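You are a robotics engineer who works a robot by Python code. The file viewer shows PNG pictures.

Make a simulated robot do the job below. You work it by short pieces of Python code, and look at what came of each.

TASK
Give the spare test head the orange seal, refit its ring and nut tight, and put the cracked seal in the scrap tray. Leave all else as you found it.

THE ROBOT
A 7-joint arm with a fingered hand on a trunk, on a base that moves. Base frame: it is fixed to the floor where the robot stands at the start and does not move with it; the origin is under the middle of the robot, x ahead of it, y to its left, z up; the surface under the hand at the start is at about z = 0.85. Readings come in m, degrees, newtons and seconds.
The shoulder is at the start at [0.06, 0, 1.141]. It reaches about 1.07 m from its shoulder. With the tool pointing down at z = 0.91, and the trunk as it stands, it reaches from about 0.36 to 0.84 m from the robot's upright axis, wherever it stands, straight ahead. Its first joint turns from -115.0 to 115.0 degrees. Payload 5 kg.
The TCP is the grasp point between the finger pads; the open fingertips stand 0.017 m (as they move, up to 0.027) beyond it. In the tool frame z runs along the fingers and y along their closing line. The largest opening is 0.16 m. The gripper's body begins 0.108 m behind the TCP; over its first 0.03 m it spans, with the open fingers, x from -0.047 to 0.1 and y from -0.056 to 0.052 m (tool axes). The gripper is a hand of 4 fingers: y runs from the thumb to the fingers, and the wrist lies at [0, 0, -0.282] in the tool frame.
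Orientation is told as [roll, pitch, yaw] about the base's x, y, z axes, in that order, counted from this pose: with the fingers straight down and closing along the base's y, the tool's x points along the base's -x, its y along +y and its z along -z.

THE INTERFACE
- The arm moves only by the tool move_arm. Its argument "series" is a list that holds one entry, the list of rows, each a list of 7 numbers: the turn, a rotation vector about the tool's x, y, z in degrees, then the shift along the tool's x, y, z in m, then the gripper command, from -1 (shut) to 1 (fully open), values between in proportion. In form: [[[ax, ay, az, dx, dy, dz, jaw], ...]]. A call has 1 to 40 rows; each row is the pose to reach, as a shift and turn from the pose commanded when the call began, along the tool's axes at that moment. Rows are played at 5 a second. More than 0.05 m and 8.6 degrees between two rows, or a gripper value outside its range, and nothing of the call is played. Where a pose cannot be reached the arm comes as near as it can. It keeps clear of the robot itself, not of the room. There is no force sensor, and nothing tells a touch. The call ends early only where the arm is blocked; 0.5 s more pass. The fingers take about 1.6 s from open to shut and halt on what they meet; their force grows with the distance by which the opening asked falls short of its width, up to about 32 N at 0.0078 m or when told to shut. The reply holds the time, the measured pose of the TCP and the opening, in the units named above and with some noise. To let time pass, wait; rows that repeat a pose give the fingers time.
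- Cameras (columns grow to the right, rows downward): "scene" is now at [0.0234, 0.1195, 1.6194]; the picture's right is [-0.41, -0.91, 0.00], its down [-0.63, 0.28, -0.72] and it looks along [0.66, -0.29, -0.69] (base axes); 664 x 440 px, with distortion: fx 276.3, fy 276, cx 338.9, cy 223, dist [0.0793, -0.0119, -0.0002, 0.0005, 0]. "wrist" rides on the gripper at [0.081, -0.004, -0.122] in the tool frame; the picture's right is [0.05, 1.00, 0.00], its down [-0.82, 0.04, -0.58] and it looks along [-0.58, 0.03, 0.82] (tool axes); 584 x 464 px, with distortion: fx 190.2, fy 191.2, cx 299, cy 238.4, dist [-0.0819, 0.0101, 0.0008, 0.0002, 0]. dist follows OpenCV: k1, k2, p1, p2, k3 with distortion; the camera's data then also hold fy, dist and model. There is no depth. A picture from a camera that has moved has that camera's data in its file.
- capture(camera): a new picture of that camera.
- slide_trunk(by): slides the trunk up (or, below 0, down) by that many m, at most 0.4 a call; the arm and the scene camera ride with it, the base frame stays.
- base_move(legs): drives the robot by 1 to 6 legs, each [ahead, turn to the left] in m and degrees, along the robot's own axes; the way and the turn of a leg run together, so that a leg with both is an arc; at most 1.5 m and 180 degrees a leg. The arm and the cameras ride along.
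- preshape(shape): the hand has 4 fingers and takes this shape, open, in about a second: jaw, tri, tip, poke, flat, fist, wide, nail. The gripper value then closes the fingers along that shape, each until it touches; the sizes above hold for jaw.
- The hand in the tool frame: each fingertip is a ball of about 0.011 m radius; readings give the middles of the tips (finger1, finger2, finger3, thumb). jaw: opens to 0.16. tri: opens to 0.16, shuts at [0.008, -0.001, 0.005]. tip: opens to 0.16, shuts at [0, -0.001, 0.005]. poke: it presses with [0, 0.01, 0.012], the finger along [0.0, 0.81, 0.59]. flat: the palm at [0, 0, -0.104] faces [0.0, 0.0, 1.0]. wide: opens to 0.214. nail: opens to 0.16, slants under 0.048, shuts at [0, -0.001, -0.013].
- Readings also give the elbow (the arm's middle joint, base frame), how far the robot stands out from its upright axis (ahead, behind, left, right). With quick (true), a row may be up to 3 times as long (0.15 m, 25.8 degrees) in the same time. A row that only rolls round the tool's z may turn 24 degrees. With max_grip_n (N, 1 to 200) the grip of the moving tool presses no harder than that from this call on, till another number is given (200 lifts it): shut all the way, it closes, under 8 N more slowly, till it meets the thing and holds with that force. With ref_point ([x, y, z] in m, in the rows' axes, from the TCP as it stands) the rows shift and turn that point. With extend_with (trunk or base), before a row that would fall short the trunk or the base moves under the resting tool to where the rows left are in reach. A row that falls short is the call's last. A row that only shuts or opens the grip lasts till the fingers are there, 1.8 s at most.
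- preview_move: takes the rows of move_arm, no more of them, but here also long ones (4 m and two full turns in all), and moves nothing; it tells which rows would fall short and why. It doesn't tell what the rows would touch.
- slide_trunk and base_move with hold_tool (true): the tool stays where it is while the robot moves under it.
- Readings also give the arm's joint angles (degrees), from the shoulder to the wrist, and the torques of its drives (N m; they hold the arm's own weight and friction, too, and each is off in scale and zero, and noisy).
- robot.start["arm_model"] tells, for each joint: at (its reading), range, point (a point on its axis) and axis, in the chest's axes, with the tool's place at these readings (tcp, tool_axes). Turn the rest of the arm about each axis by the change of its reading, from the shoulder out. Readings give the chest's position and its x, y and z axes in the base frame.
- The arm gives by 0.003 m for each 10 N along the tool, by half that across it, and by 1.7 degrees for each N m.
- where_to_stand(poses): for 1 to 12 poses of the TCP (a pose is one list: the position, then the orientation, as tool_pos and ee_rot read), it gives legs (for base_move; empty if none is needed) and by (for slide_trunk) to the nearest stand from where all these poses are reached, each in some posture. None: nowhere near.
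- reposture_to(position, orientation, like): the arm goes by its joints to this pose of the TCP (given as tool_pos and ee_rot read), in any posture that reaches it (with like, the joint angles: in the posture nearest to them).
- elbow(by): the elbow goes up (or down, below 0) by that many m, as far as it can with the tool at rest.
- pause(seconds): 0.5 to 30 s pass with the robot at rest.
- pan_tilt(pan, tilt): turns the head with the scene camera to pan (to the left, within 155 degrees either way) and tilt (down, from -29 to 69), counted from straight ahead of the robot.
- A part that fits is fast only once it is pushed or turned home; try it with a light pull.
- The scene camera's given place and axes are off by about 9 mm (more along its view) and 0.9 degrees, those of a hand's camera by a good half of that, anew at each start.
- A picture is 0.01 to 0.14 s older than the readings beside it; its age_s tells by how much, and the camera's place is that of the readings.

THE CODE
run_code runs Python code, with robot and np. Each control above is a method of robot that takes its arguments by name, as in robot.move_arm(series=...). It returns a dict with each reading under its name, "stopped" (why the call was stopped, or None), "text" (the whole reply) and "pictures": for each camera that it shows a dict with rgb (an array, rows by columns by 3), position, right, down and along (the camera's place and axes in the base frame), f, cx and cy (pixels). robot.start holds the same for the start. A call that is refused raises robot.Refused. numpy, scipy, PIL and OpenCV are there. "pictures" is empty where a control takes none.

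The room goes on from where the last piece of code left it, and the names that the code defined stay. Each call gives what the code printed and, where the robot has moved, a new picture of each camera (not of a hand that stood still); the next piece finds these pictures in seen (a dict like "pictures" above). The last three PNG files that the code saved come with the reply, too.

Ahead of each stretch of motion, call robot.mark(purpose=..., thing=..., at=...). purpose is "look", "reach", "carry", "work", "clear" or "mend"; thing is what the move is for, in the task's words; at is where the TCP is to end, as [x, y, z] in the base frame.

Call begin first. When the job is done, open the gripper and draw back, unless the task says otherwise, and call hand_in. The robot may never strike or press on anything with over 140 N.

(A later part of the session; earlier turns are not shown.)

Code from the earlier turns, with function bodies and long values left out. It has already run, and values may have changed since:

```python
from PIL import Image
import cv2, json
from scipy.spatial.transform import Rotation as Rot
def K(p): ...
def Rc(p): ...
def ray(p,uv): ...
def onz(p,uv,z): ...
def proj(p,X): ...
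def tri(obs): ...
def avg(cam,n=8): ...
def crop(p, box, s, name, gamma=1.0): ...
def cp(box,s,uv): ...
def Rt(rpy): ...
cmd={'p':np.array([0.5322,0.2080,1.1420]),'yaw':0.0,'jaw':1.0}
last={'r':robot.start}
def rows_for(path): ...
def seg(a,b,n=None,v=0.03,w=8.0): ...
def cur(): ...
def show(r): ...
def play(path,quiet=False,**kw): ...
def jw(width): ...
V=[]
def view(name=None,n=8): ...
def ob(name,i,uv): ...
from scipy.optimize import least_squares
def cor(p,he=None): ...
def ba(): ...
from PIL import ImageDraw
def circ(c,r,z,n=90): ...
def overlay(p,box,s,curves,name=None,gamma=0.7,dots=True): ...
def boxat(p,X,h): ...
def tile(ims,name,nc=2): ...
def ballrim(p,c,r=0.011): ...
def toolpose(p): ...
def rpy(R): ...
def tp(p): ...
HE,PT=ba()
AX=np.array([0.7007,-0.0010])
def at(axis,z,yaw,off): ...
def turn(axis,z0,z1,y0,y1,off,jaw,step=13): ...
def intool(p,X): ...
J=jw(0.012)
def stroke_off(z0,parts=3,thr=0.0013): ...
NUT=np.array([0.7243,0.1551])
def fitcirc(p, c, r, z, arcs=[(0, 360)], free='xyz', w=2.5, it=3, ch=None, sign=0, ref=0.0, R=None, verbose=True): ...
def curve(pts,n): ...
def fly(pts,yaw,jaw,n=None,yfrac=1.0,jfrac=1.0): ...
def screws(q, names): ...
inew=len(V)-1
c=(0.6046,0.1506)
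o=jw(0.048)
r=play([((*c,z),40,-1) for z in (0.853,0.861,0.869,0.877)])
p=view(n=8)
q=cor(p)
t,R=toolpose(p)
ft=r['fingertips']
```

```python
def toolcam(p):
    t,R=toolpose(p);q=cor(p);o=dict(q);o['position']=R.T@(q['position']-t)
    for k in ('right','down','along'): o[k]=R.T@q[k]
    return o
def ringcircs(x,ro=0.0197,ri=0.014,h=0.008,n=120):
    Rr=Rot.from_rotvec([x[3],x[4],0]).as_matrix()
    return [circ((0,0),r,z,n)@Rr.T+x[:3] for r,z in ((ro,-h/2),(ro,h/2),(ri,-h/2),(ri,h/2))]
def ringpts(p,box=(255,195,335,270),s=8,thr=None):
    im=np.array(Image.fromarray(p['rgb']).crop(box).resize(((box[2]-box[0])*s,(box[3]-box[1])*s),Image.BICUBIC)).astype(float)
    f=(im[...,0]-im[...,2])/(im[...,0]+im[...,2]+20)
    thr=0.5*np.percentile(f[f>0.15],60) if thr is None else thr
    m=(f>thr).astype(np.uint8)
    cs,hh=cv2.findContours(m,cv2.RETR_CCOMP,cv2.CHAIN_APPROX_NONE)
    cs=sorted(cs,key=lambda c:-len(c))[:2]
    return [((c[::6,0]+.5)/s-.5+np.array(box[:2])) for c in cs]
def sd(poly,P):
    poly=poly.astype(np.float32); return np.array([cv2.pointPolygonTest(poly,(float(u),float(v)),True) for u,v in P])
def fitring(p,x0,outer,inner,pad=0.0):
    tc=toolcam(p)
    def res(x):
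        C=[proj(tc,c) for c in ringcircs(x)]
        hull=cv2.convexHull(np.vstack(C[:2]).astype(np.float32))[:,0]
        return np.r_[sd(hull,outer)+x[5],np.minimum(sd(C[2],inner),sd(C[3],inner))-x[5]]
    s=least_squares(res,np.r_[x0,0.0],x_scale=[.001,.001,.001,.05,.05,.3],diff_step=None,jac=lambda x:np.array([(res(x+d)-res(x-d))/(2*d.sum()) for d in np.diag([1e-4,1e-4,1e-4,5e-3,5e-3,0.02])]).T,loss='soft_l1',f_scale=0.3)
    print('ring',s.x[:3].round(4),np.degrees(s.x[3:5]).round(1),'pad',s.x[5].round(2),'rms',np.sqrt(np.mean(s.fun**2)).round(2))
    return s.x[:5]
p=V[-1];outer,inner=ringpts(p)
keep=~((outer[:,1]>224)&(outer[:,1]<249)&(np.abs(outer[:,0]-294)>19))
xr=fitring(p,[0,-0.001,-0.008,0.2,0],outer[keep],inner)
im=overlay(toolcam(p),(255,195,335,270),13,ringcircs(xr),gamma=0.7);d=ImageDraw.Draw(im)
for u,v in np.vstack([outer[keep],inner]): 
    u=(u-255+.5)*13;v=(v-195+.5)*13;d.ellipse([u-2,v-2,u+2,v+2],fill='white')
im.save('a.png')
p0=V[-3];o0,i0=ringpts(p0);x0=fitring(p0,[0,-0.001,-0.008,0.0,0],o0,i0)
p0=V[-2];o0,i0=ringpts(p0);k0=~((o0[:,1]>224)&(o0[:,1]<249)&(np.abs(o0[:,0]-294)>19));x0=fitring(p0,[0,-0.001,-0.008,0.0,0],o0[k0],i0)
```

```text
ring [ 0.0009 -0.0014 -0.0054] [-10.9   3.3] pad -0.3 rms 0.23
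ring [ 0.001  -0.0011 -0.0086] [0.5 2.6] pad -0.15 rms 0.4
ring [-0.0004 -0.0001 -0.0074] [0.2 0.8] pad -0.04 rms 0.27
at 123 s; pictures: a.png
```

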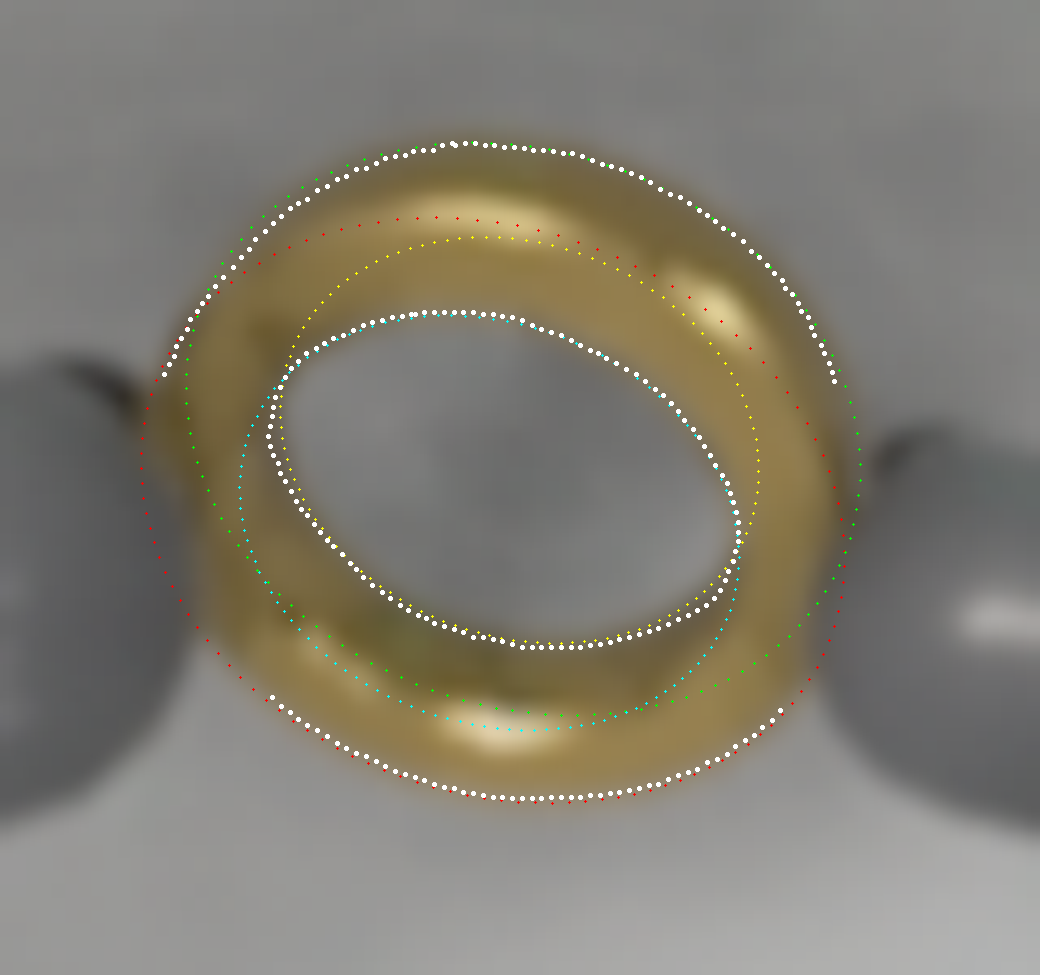

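```python
from scipy.spatial.transform import Slerp
cmd['tilt']=np.zeros(2)   # lean about the tool's x, y in degrees
def Rfull(yaw,tilt): return Rt([0,0,yaw])@Rot.from_rotvec(np.radians([tilt[0],tilt[1],0])).as_matrix()
def play2(path,quiet=False,**kw):
    R=Rfull(cmd['yaw'],cmd['tilt']);rows=[]
    for p_,yaw,jaw,tilt in path:
        rv=np.degrees(Rot.from_matrix(R.T@Rfull(yaw,tilt)).as_rotvec());d=R.T@(np.array(p_)-cmd['p'])
        rows.append([*map(float,rv),*map(float,d),float(jaw)])
    r=robot.move_arm(series=[rows],**kw)
    cmd['p']=np.array(path[-1][0],float);cmd['yaw']=path[-1][1];cmd['jaw']=path[-1][2];cmd['tilt']=np.array(path[-1][3],float)
    last['r']=r
    if not quiet: show(r)
    if r['stopped']: print(r['text'])
    return r
def measring(p,x0):
    outer,inner=ringpts(p)
    keep=~((outer[:,1]>224)&(outer[:,1]<249)&(np.abs(outer[:,0]-294)>19))
    return fitring(p,x0,outer[keep],inner)
tl=np.array([10.9,-1.5])
pth=fly([(0.606,0.148,0.91),(0.618,0.128,0.955),(0.645,0.085,0.977)],40,-1,n=9)
path=[(a,b,c_,tl*max(0,(k-1)/7)) for k,(a,b,c_) in enumerate(pth)]
r=play2(path)
p=view(n=12);tp(p)
crop(p,(215,170,385,290),8,'a.png',0.7)
xr2=measring(p,xr)
```

```text
t 125.8 stop None pos [0.6443, 0.0858, 0.9762] rot [-10.9, -1.5, 40.0] w 0.0314
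  cmd [0.645 0.085 0.977] 40 -1 q [22.3, 37.3, 47.2, 98.7, -62.6, 66.4, -104.8] tq [-0.08, -23.47, 6.97, -9.31, -0.33, -0.15, 0.03]
  tips [[0.0304, 0.1029, 0.0004], [0.0, 0.0254, -0.0124], [-0.0298, 0.1002, 0.0025], [0.0002, -0.0292, -0.0144]]
true tool [0.6446 0.0846 0.9768] [-10.87  -1.56  39.98] minus cmd [-0.0004 -0.0004 -0.0002]
ring [ 0.0004 -0.0015 -0.0048] [-11.7   2. ] pad -0.35 rms 0.69
at 126 s; pictures: scene, wrist, a.png
```

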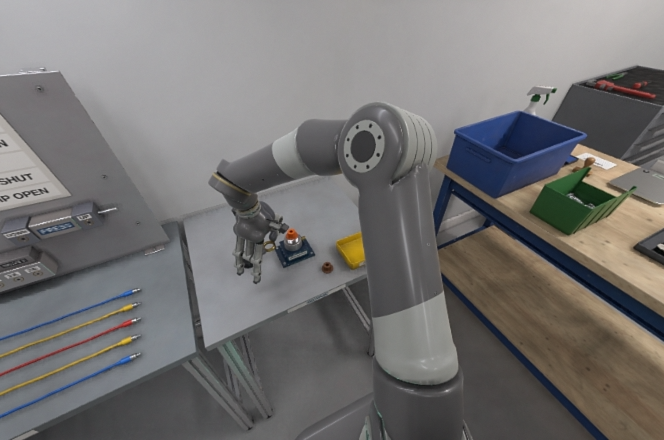

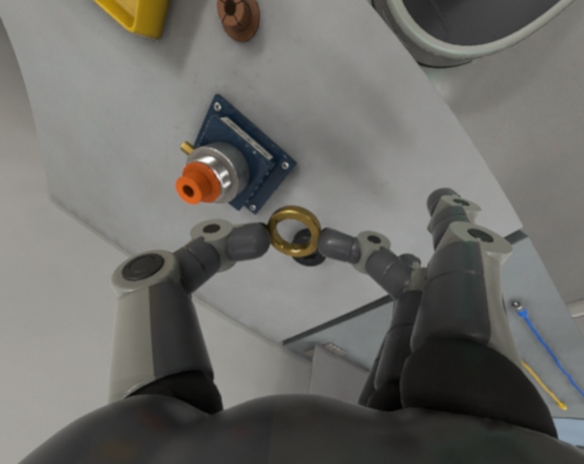

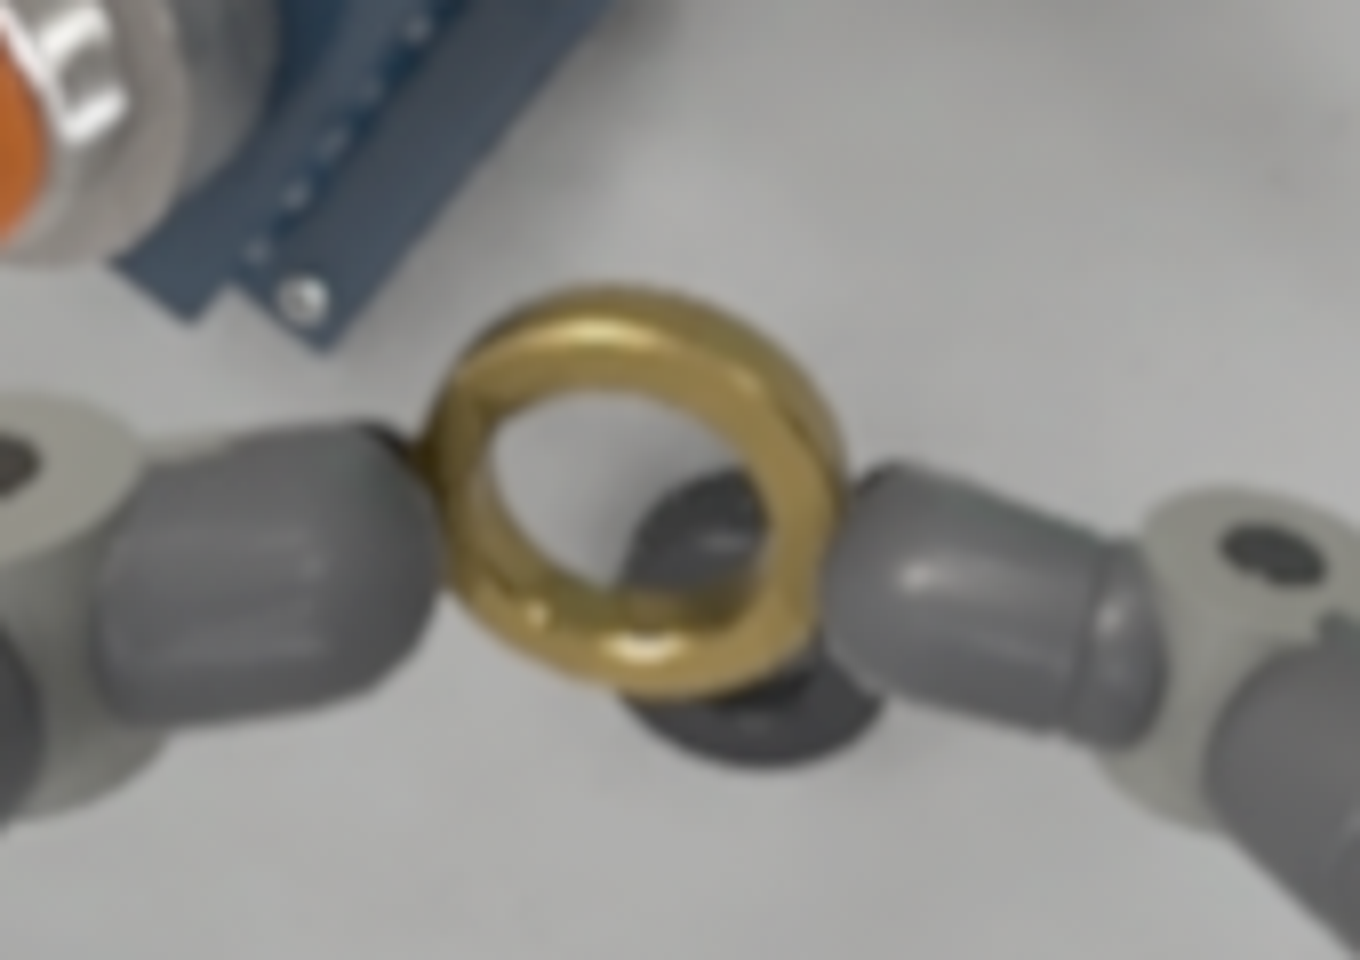

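```python
rc=np.array([0.0005,-0.0014,-0.0052]);Rf=Rfull(40,tl)
def tcp_for(X): return np.array(X)-Rf@rc
SE=np.array([0.7009,-0.001])
T=tcp_for([*SE,0.9665])
pth=fly([(0.675,0.04,0.979),(T[0]-0.003,T[1]+0.004,0.973),T],40,-1,n=7)
r=play2([(*x,tl) for x in pth])
p=view(n=16);tp(p);q=cor(p);t,R=toolpose(p)
xb=fitcirc(q,AX,0.03,0.921,arcs=[(-90,-50),(-25,90)],free='xy',w=3)
C=[c_@R.T+t for c_ in ringcircs(np.r_[rc,np.radians([-11.2,2.5])])]
print('ring centre',(t+R@rc).round(4))
overlay(q,(230,120,360,265),9,[C[2],C[3],circ(xb,0.013,0.9588),circ(xb,0.0055,0.9588),circ(xb,0.03,0.921),np.array([PT[k] for k in PT])],'a.png',gamma=0.8)
crop(p,(255,190,335,265),13,'b.png',0.8)
```

```text
t 127.5 stop None pos [0.6994, 0.0012, 0.9606] rot [-10.8, -1.3, 39.9] w 0.0314
  cmd [ 7.011e-01 -3.000e-04  9.611e-01] 40 -1 q [26.6, 43.8, 44.4, 89.7, -64.3, 67.2, -115.2] tq [-0.38, -26.3, 7.21, -9.03, -0.26, -0.2, 0.03]
  tips [[0.0304, 0.1029, 0.0004], [0.0, 0.0254, -0.0124], [-0.0298, 0.1002, 0.0025], [0.0002, -0.0292, -0.0144]]
true tool [6.992e-01 9.000e-04 9.598e-01] [-10.75  -1.42  39.87] minus cmd [-0.002   0.0012 -0.0014]
circle [ 6.991e-01 -5.000e-04  9.210e-01  3.000e-02] rms 0.31 31 / 31
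ring centre [6.989e-01 2.000e-04 9.651e-01]
at 127 s; pictures: scene, wrist, a.png, b.png
```

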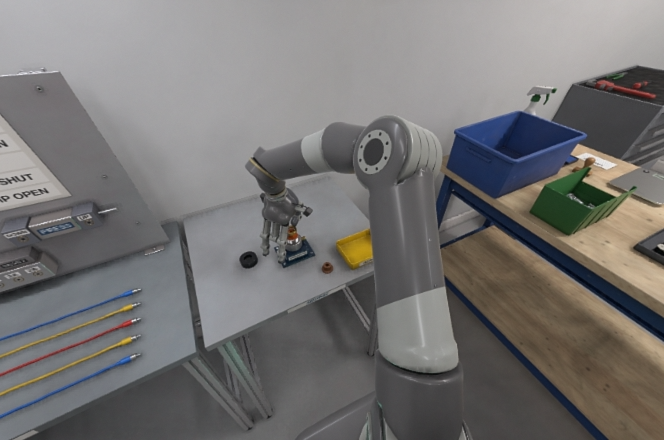

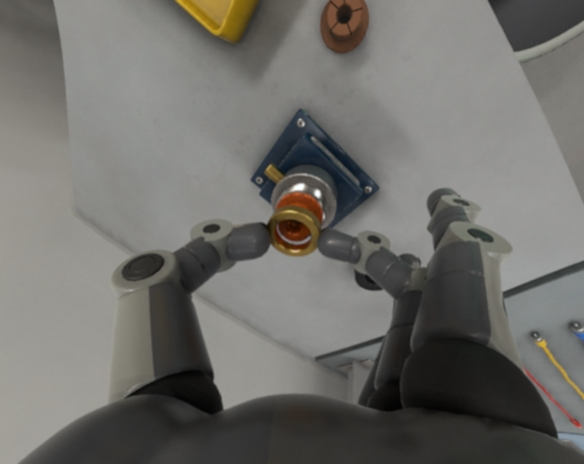

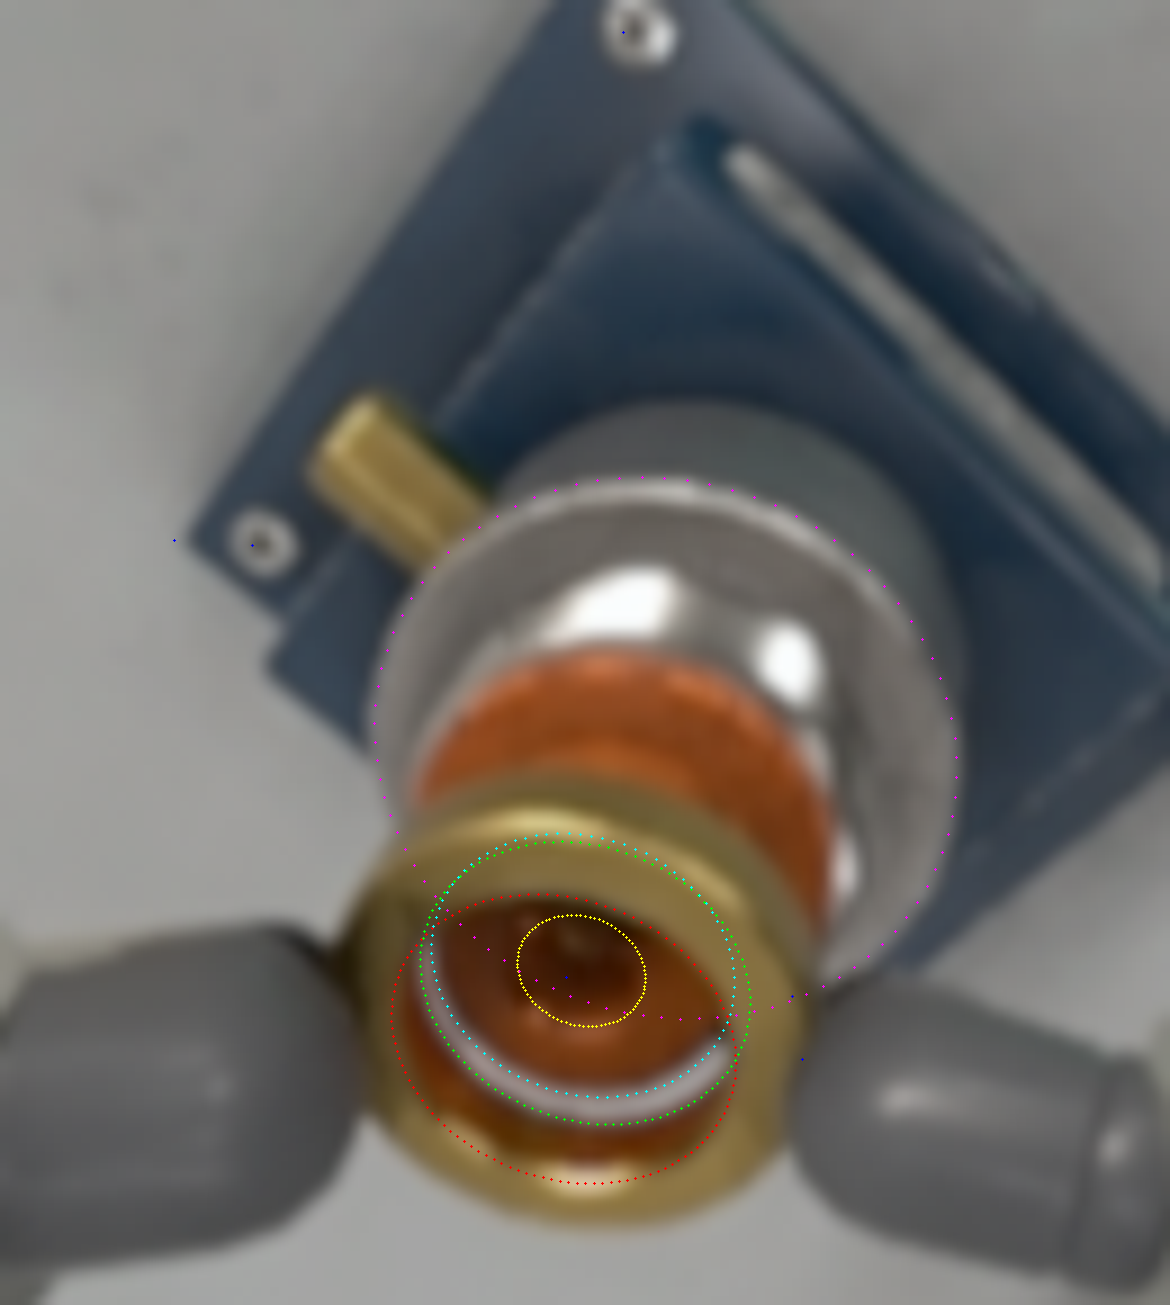

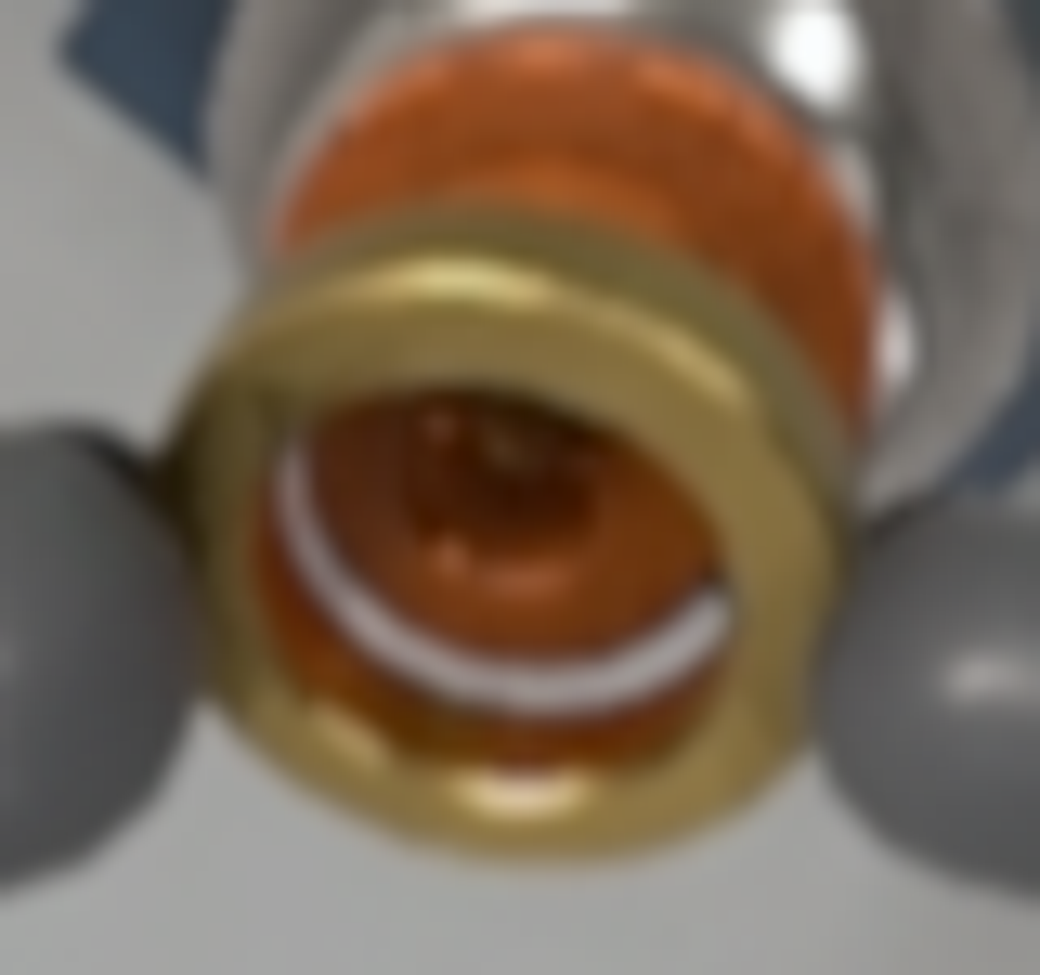

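```python
qn=cor(V[inew]);xh=fitcirc(qn,AX,0.0055,0.9588,free='xy',w=3)
xs_=fitcirc(qn,xh[:2],0.013,0.9588,arcs=[(140,220)],free='r',w=2,sign=1,ch=[0.2,1,0.5])
rs=xs_[3]
xs=fitcirc(q,xb[:2],rs,0.9588,arcs=[(110,245)],free='xy',w=1.5,sign=1,ch=[0.2,1,0.5])
zb=(t+R@rc)[2]-0.004
xi=fitcirc(q,(t+R@rc)[:2],0.014,zb,arcs=[(110,245)],free='xy',w=1.5,sign=-1,ch=[0.2,1,0.5])
print('stem - ring',(xs[:2]-xi[:2]).round(4),(xb[:2]-(t+R@rc)[:2]).round(4))
```

```text
circle [ 0.7015 -0.0015  0.9588  0.0055] rms 0.11 72 / 72
circle [ 0.7015 -0.0015  0.9588  0.013 ] rms 0.62 15 / 16
circle [ 6.986e-01 -8.000e-04  9.588e-01  1.300e-02] rms 0.16 27 / 27
circle [ 6.987e-01 -3.000e-04  9.611e-01  1.400e-02] rms 0.07 27 / 27
stem - ring [-0.0001 -0.0005] [ 0.0001 -0.0007]
at 127 s; pictures: none, as the robot has not moved
```

```python
b=cmd['p']+np.array([0.0,-0.0005,0])
r=play2([(b-[0,0,d],40,-1,tl) for d in (0.001,0.003,0.005,0.007)])
p=view(n=10);tp(p);q=cor(p);t,R=toolpose(p)
C=[c_@R.T+t for c_ in ringcircs(np.r_[rc,np.radians([-11.2,2.5])])]
overlay(q,(255,190,335,265),13,[C[0],C[2]],'a.png',gamma=0.8)
```

```text
t 128.7 stop None pos [0.6997, 0.0006, 0.955] rot [-10.9, -1.4, 40.0] w 0.0314
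  cmd [ 7.011e-01 -8.000e-04  9.541e-01] 40 -1 q [26.6, 44.2, 44.1, 90.0, -64.4, 66.4, -114.7] tq [-0.85, -26.07, 7.0, -9.36, -0.36, -0.11, 0.01]
  tips [[0.0304, 0.1029, 0.0004], [0.0, 0.0254, -0.0124], [-0.0298, 0.1002, 0.0025], [0.0002, -0.0292, -0.0144]]
true tool [ 0.7001 -0.0018  0.954 ] [-10.79  -1.45  39.94] minus cmd [-0.001  -0.001  -0.0001]
at 129 s; pictures: scene, wrist, a.png
```

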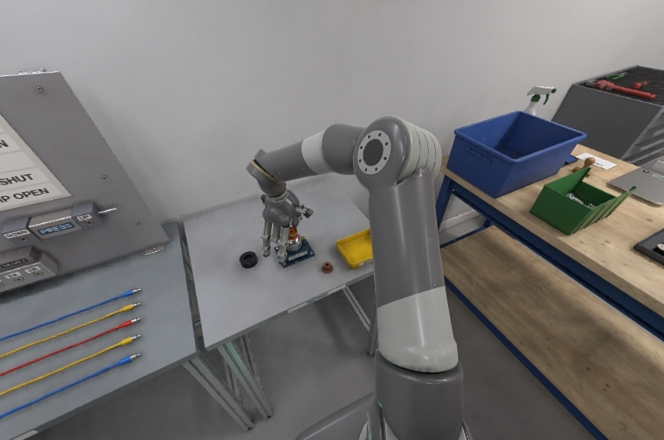

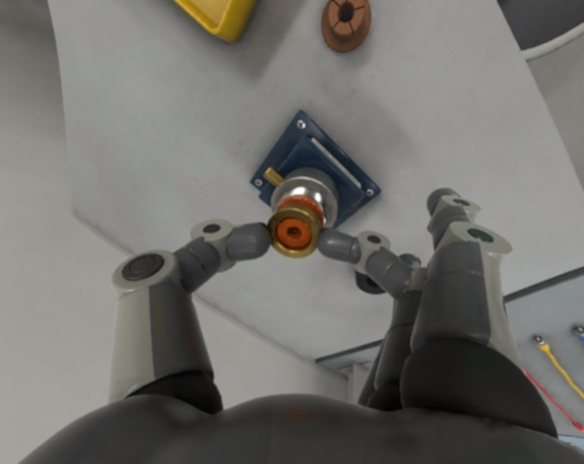

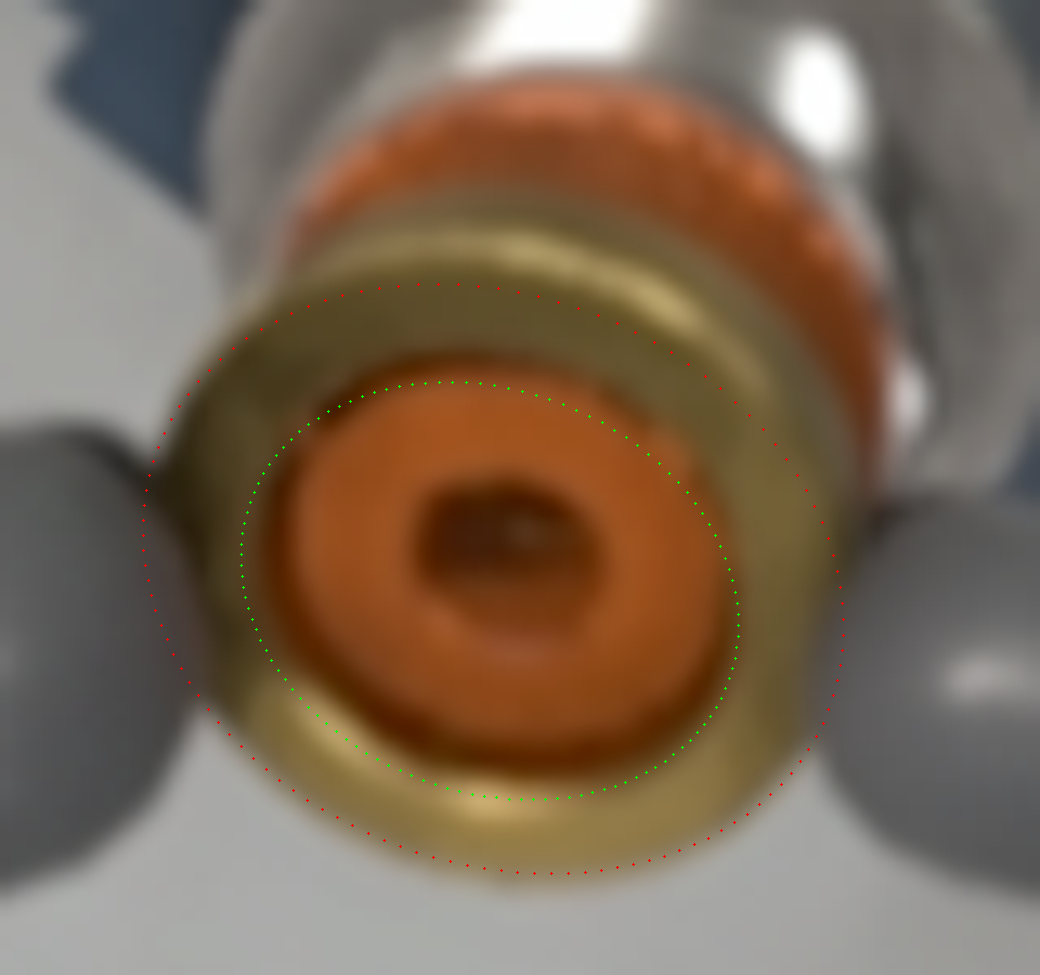

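```python
tc=toolcam(p)
B=(255,190)
far=[cp(B,13,x) for x in [(240,745),(320,815),(420,865),(530,888),(640,872),(720,830),(780,775)]]
near=[cp(B,13,x) for x in [(205,365),(260,290),(350,218),(440,188),(540,188),(640,220),(730,280),(800,360),(850,450)]]
inn=[cp(B,13,x) for x in [(262,500),(290,420),(350,378),(450,350),(550,360),(640,410),(710,490),(742,600),(715,700),(650,755),(540,785),(430,760),(330,695),(275,600)]]
def res(x):
    C=[proj(tc,c) for c in ringcircs(x)]
    hull=cv2.convexHull(np.vstack(C[:2]).astype(np.float32))[:,0]
    return np.r_[sd(hull,far+near),0.5*sd(C[2],inn),(x[:3]-rc)/0.002]
s=least_squares(res,np.r_[rc,-0.19,-0.1],x_scale=[.001,.001,.001,.05,.05],jac=lambda x:np.array([(res(x+d)-res(x-d))/(2*d.sum()) for d in np.diag([1e-4,1e-4,1e-4,5e-3,5e-3])]).T)
print(s.x[:3].round(4),np.degrees(s.x[3:]).round(1),s.fun.round(1))
C=[c_@R.T+t for c_ in ringcircs(s.x)]
xb=fitcirc(q,AX,0.03,0.921,arcs=[(-90,-50),(-25,90)],free='xy',w=3)
xh=fitcirc(q,xb[:2],0.0055,0.9588,free='xy',w=2.5)
for c_ in C[2:]:
    d=c_[:,:2]-xh[:2];rr=np.hypot(*d.T);k=rr.argmin();print('min r',rr.min().round(4),'z there',c_[k,2].round(4),'dir',d[k].round(4),'z range',c_[:,2].min().round(4),c_[:,2].max().round(4),'centre',(c_.mean(0)[:2]-xh[:2]).round(4))
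overlay(q,(255,190,335,265),13,[C[0],C[2],C[3],circ(xh,0.013,0.9588),circ(xh,0.0055,0.9588)],'a.png',gamma=0.7)
```

```text
[ 0.0008 -0.0012 -0.0043] [-13.5  -5.5] [-0.2 -0.2 -0.2 -0.5 -0.2  0.2  0.2  0.5 -0.2 -0.3 -0.4 -0.3 -0.   0.3
  0.5  0.   0.4  0.1  0.3  0.3  0.1  0.1 -0.  -0.1 -0.1  0.3  0.5  0.8
  0.7  0.7  0.1  0.1  0.4]
circle [ 0.6999 -0.0017  0.921   0.03  ] rms 0.29 31 / 31
circle [ 0.6998 -0.0022  0.9588  0.0055] rms 0.19 72 / 72
min r 0.0129 z there 0.9643 dir [0.0052 0.0118] z range 0.9606 0.9643 centre [-0.0005 -0.001 ]
min r 0.0138 z there 0.9528 dir [-0.0105 -0.009 ] z range 0.9527 0.9563 centre [ 0.     -0.0001]
at 129 s; pictures: a.png
```

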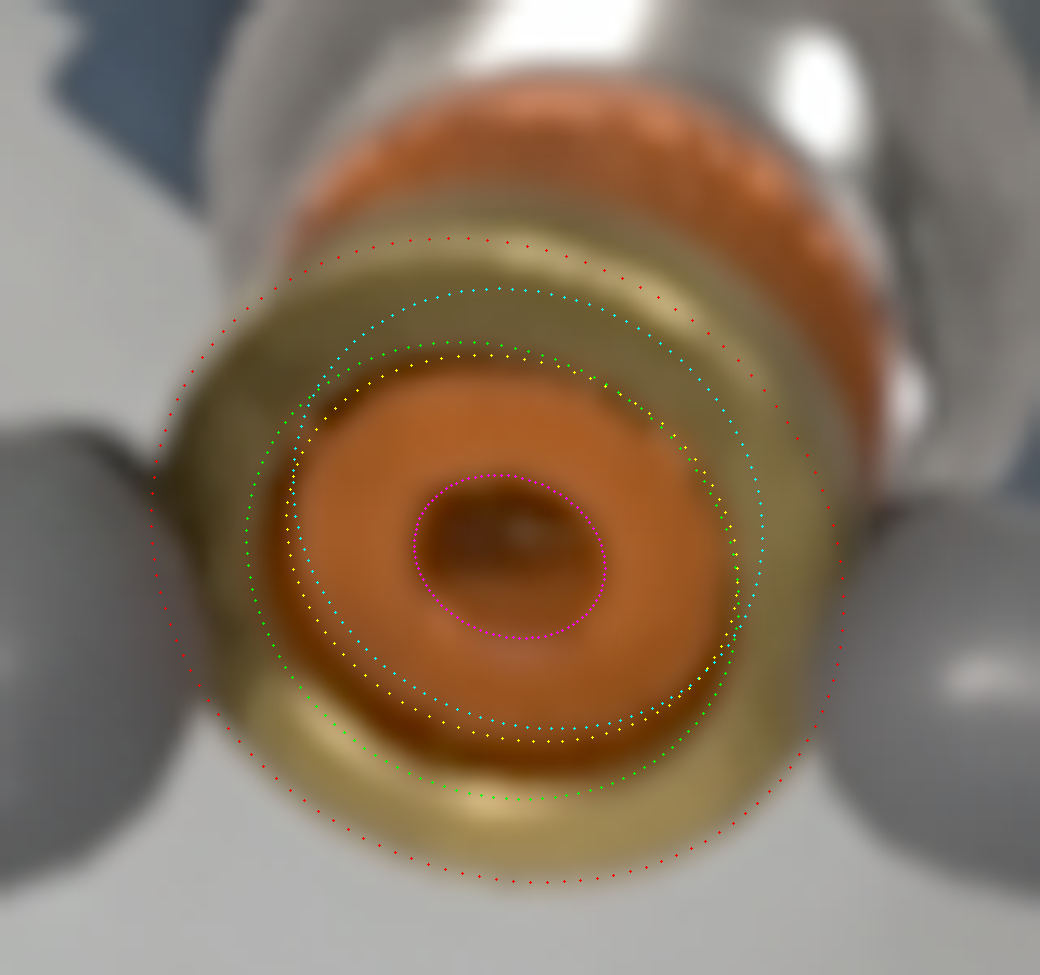

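```python
b=cmd['p']+np.array([0.0005,0.0005,0])
r=play2([(b-[0,0,d],40,-1,tl) for d in (0.0,0.002,0.004,0.006)])
p=view(n=10);tp(p);q=cor(p);t,R=toolpose(p)
C=[c_@R.T+t for c_ in ringcircs(s.x)]
overlay(q,(255,190,335,265),13,[C[0],C[2]],'a.png',gamma=0.8)
```

```text
t 130.0 stop None pos [0.6998, -0.0009, 0.9483] rot [-10.8, -1.4, 40.0] w 0.031
  cmd [ 7.016e-01 -3.000e-04  9.481e-01] 40 -1 q [26.3, 44.7, 43.7, 90.0, -64.7, 65.9, -114.2] tq [-0.23, -27.21, 7.48, -9.5, -0.25, -0.12, -0.03]
  tips [[0.0303, 0.1018, 0.0008], [-0.0006, 0.0258, -0.0107], [-0.0298, 0.1002, 0.0025], [0.0002, -0.0292, -0.0144]]
true tool [7.006e-01 2.000e-04 9.476e-01] [-10.83  -1.45  39.95] minus cmd [-0.0011  0.0004 -0.0006]
at 130 s; pictures: scene, wrist, a.png
```

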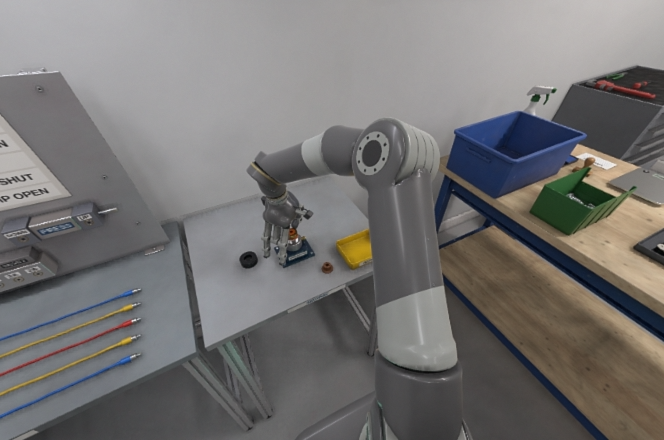

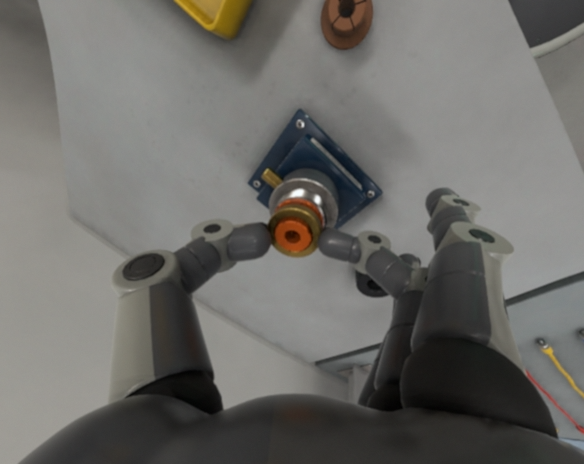

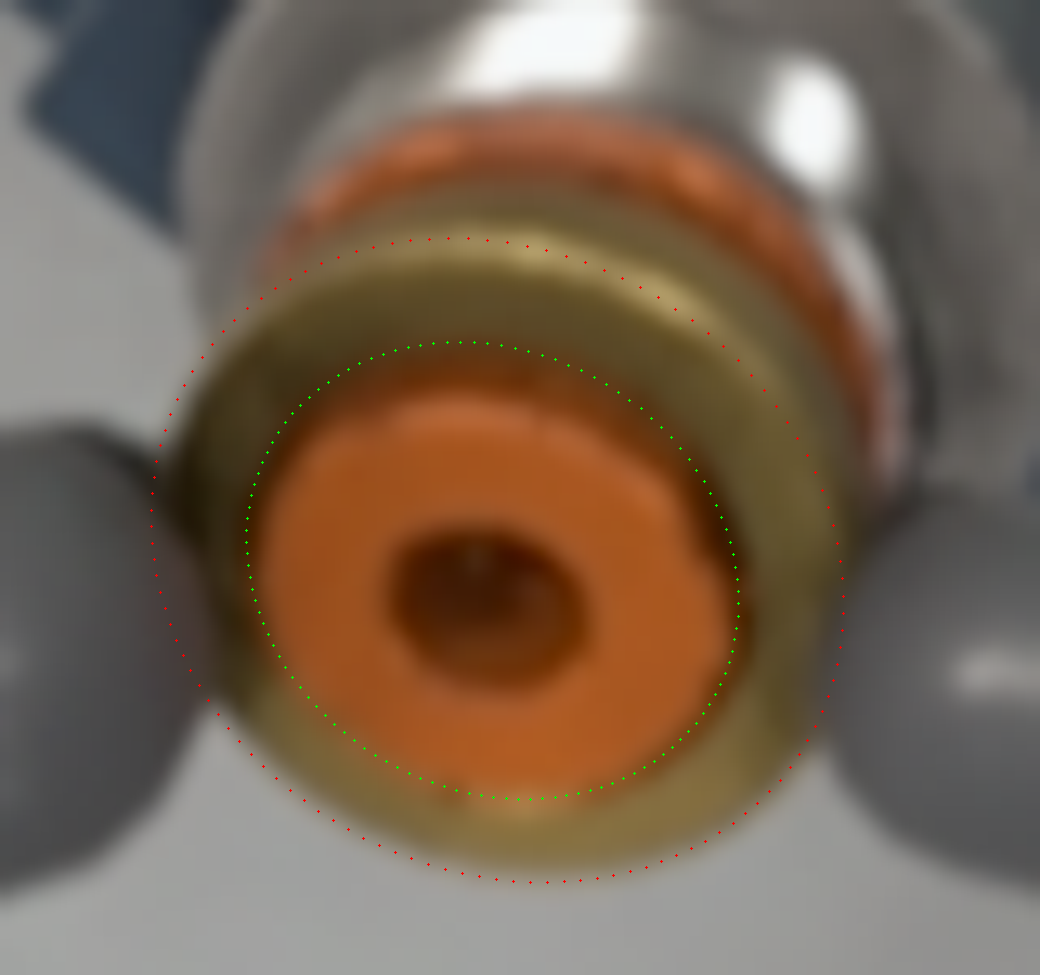

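```python
b=cmd['p'].copy();o=jw(0.047)
r=play2([(b-[0,0,d],40,-1,tl) for d in (0.002,0.004,0.006)],quiet=True)
robot.mark(purpose='clear',thing='ring',at=[0.703,0.01,0.985])
b=cmd['p'].copy()
r=play2([(b,40,o,tl),(b+[0,0,0.006],40,o,tl),(b+[0,0,0.018],40,o,tl),(b+[0,0.001,0.031],40,o,tl*0.55),(b+[0.001,0.008,0.043],40,o,tl*0)])
p=view(n=10);tp(p);q=cor(p);t,R=toolpose(p)
xb=fitcirc(q,AX,0.03,0.921,arcs=[(-90,-50),(-25,90)],free='xy',w=3)
xh=fitcirc(q,xb[:2],0.0055,0.9588,free='xy',w=2.5)
overlay(q,boxat(q,[*AX,0.935],38),13,[circ(xh,0.0197,0.9495),circ(xh,0.013,0.9588),circ(xb,0.03,0.921)],'a.png',gamma=0.8)
Sx=avg('scene',12);crop(Sx,(265,210,325,275),14,'b.png',0.7)
```

```text
t 133.2 stop None pos [0.7007, 0.0078, 0.9854] rot [-0.3, 0.1, 40.1] w 0.0488
  cmd [0.7026 0.0077 0.9851] 40 -0.412 q [27.2, 47.5, 46.0, 78.9, -58.1, 80.7, -130.6] tq [-0.48, -28.33, 7.53, -8.83, 0.0, 0.13, 0.1]
  tips [[0.0304, 0.1251, -0.0151], [0.0009, 0.0342, -0.0105], [-0.0302, 0.1247, -0.0153], [-0.0001, -0.0364, -0.0144]]
true tool [0.701  0.0073 0.9853] [-0.23  0.08 39.92] minus cmd [-0.0016 -0.0004  0.0001]
circle [ 0.7005 -0.0011  0.921   0.03  ] rms 0.54 31 / 31
circle [ 0.7001 -0.0011  0.9588  0.0055] rms 0.15 72 / 72
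at 133 s; pictures: scene, wrist, a.png, b.png
```

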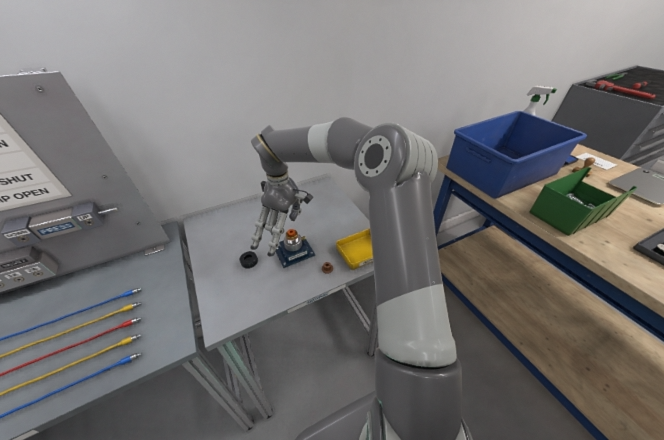

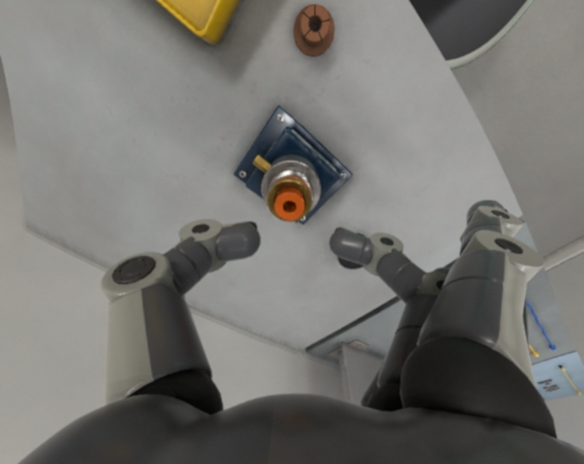

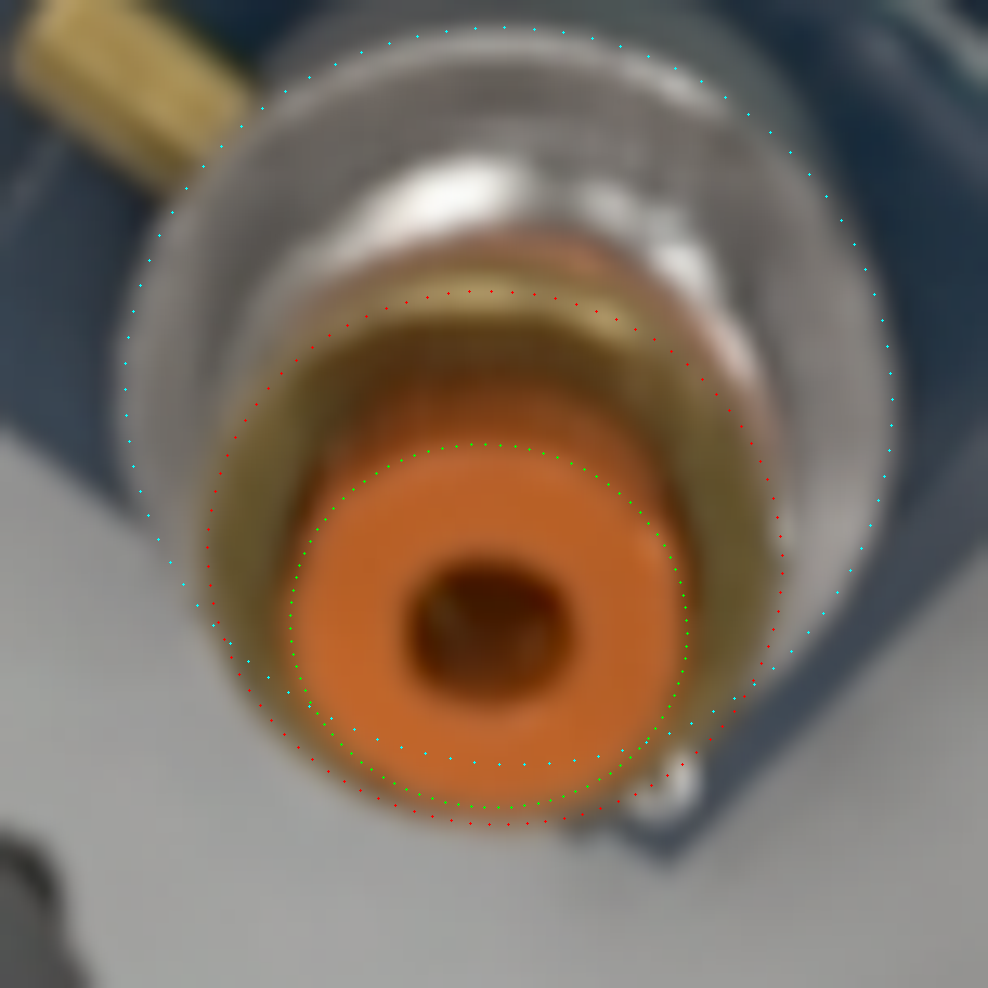

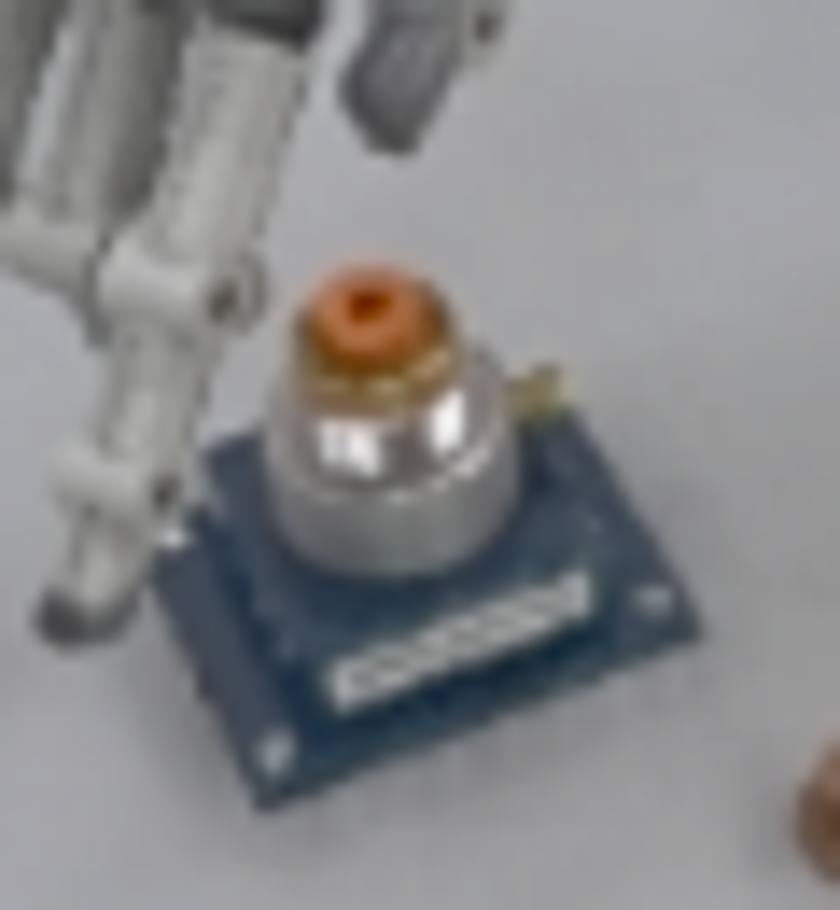

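```python
robot.mark(purpose='reach',thing='nut',at=[0.7243,0.1551,0.870])
r=robot.preshape(shape='jaw'); last['r']=r; cmd['jaw']=1.0
cmd['p']=cmd['p']+np.array([-0.0008,0,0])
path=fly([(0.71,0.06,0.985),(0.721,0.13,0.955),(0.724,0.153,0.92),(*NUT,0.90)],60,jw(0.085),n=9,jfrac=0.7)
r=play(path,max_grip_n=200)
p=view(n=8);tp(p);q=cor(p);t,R=toolpose(p)
xn=fitcirc(q,NUT,0.0275,0.8765,arcs=[(95,265)],free='xy',w=3,sign=1)
xn2=fitcirc(q,xn[:2],0.0142,0.8765,free='xy',w=2)
print(intool(p,xn[:3]))
overlay(q,(235,150,365,280),8,[circ(xn,0.0275,0.8765),circ(xn,0.0142,0.8765),circ(xn,0.0275,0.8525)],'a.png',gamma=0.6)
```

```text
t 136.4 stop None pos [0.7245, 0.1561, 0.9002] rot [-0.2, -0.1, 60.0] w 0.0825
  cmd [0.7243 0.1551 0.9   ] 60 0.062 q [11.3, 59.4, 45.2, 70.6, -64.0, 77.9, -136.2] tq [-0.74, -30.06, 8.03, -8.14, 0.04, 0.25, 0.03]
  tips [[0.0305, 0.0506, 0.0055], [-0.0003, 0.0514, 0.0062], [-0.0301, 0.0514, 0.0073], [0.0001, -0.0536, 0.0035]]
true tool [0.7247 0.1554 0.9012] [-0.15 -0.15 60.  ] minus cmd [0.0004 0.0003 0.0012]
circle [0.7244 0.1566 0.8765 0.0275] rms 0.3 34 / 34
circle [0.7239 0.1558 0.8765 0.0142] rms 0.53 72 / 72
[-0.00083534  0.00096159  0.02470093]
at 136 s; pictures: scene, wrist, a.png
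```

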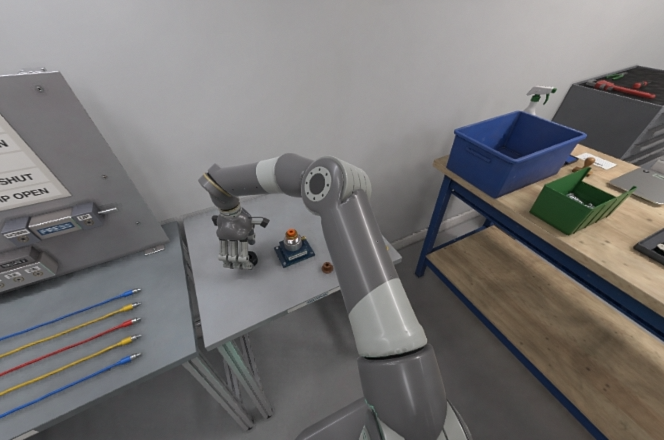

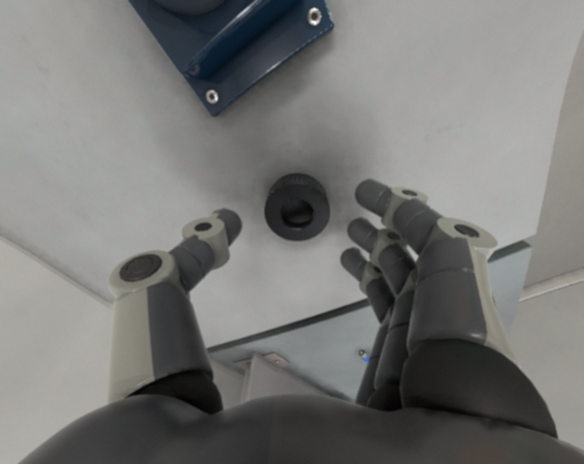

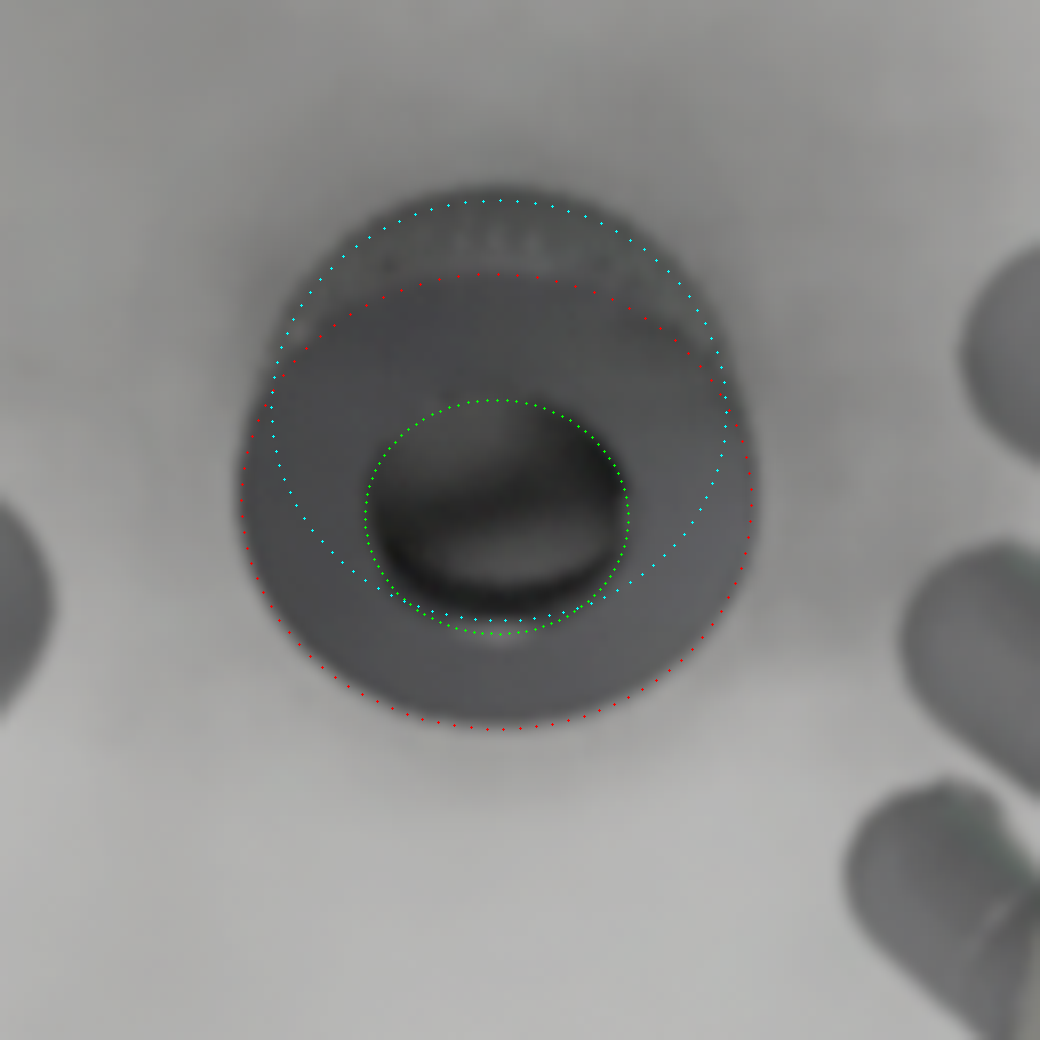

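```python
c=(0.7238,0.1556);y=60
r=play([((*c,0.886),y,jw(0.08)),((*c,0.875),y,jw(0.074)),((*c,0.8698),y,jw(0.07)),((*c,0.8698),y,jw(0.062))],quiet=True)
r=play([((*c,0.8698),y,J)])
p=view(n=8);tp(p);q=cor(p);t,R=toolpose(p)
xn=fitcirc(q,NUT,0.0275,0.8765,arcs=[(115,215)],free='xy',w=3,sign=1)
xn2=fitcirc(q,xn[:2],0.0275,0.8525,arcs=[(-55,15)],free='xy',w=3,sign=1)
print(intool(p,xn[:3]),intool(p,xn2[:3]))
overlay(q,(235,160,365,290),8,[circ(xn,0.0275,0.8765),circ(xn,0.0142,0.8765),circ(xn,0.0275,0.8525)],'a.png',gamma=0.6)
```

```text
t 138.7 stop None pos [0.7236, 0.1566, 0.8697] rot [-0.1, 0.0, 60.0] w 0.0408
  cmd [0.7238 0.1556 0.8698] 60 -0.85 q [11.4, 62.0, 45.4, 71.1, -65.5, 75.6, -134.2] tq [-0.01, -30.29, 8.88, -8.13, 0.11, 0.06, 0.08]
  tips [[0.0299, 0.023, 0.0068], [0.0005, 0.0367, 0.0059], [-0.0302, 0.0209, 0.0062], [-0.0007, -0.0377, 0.0042]]
true tool [0.7238 0.1558 0.8698] [-0.07 -0.14 59.92] minus cmd [-0.      0.0002 -0.    ]
circle [0.724  0.1561 0.8765 0.0275] rms 0.54 20 / 20
circle [0.723  0.1547 0.8525 0.0275] rms 0.46 14 / 14
[-4.15843432e-04 -9.85279070e-05 -6.70095421e-03] [0.00136589 0.0001933  0.01729432]
at 139 s; pictures: scene, wrist, a.png
```

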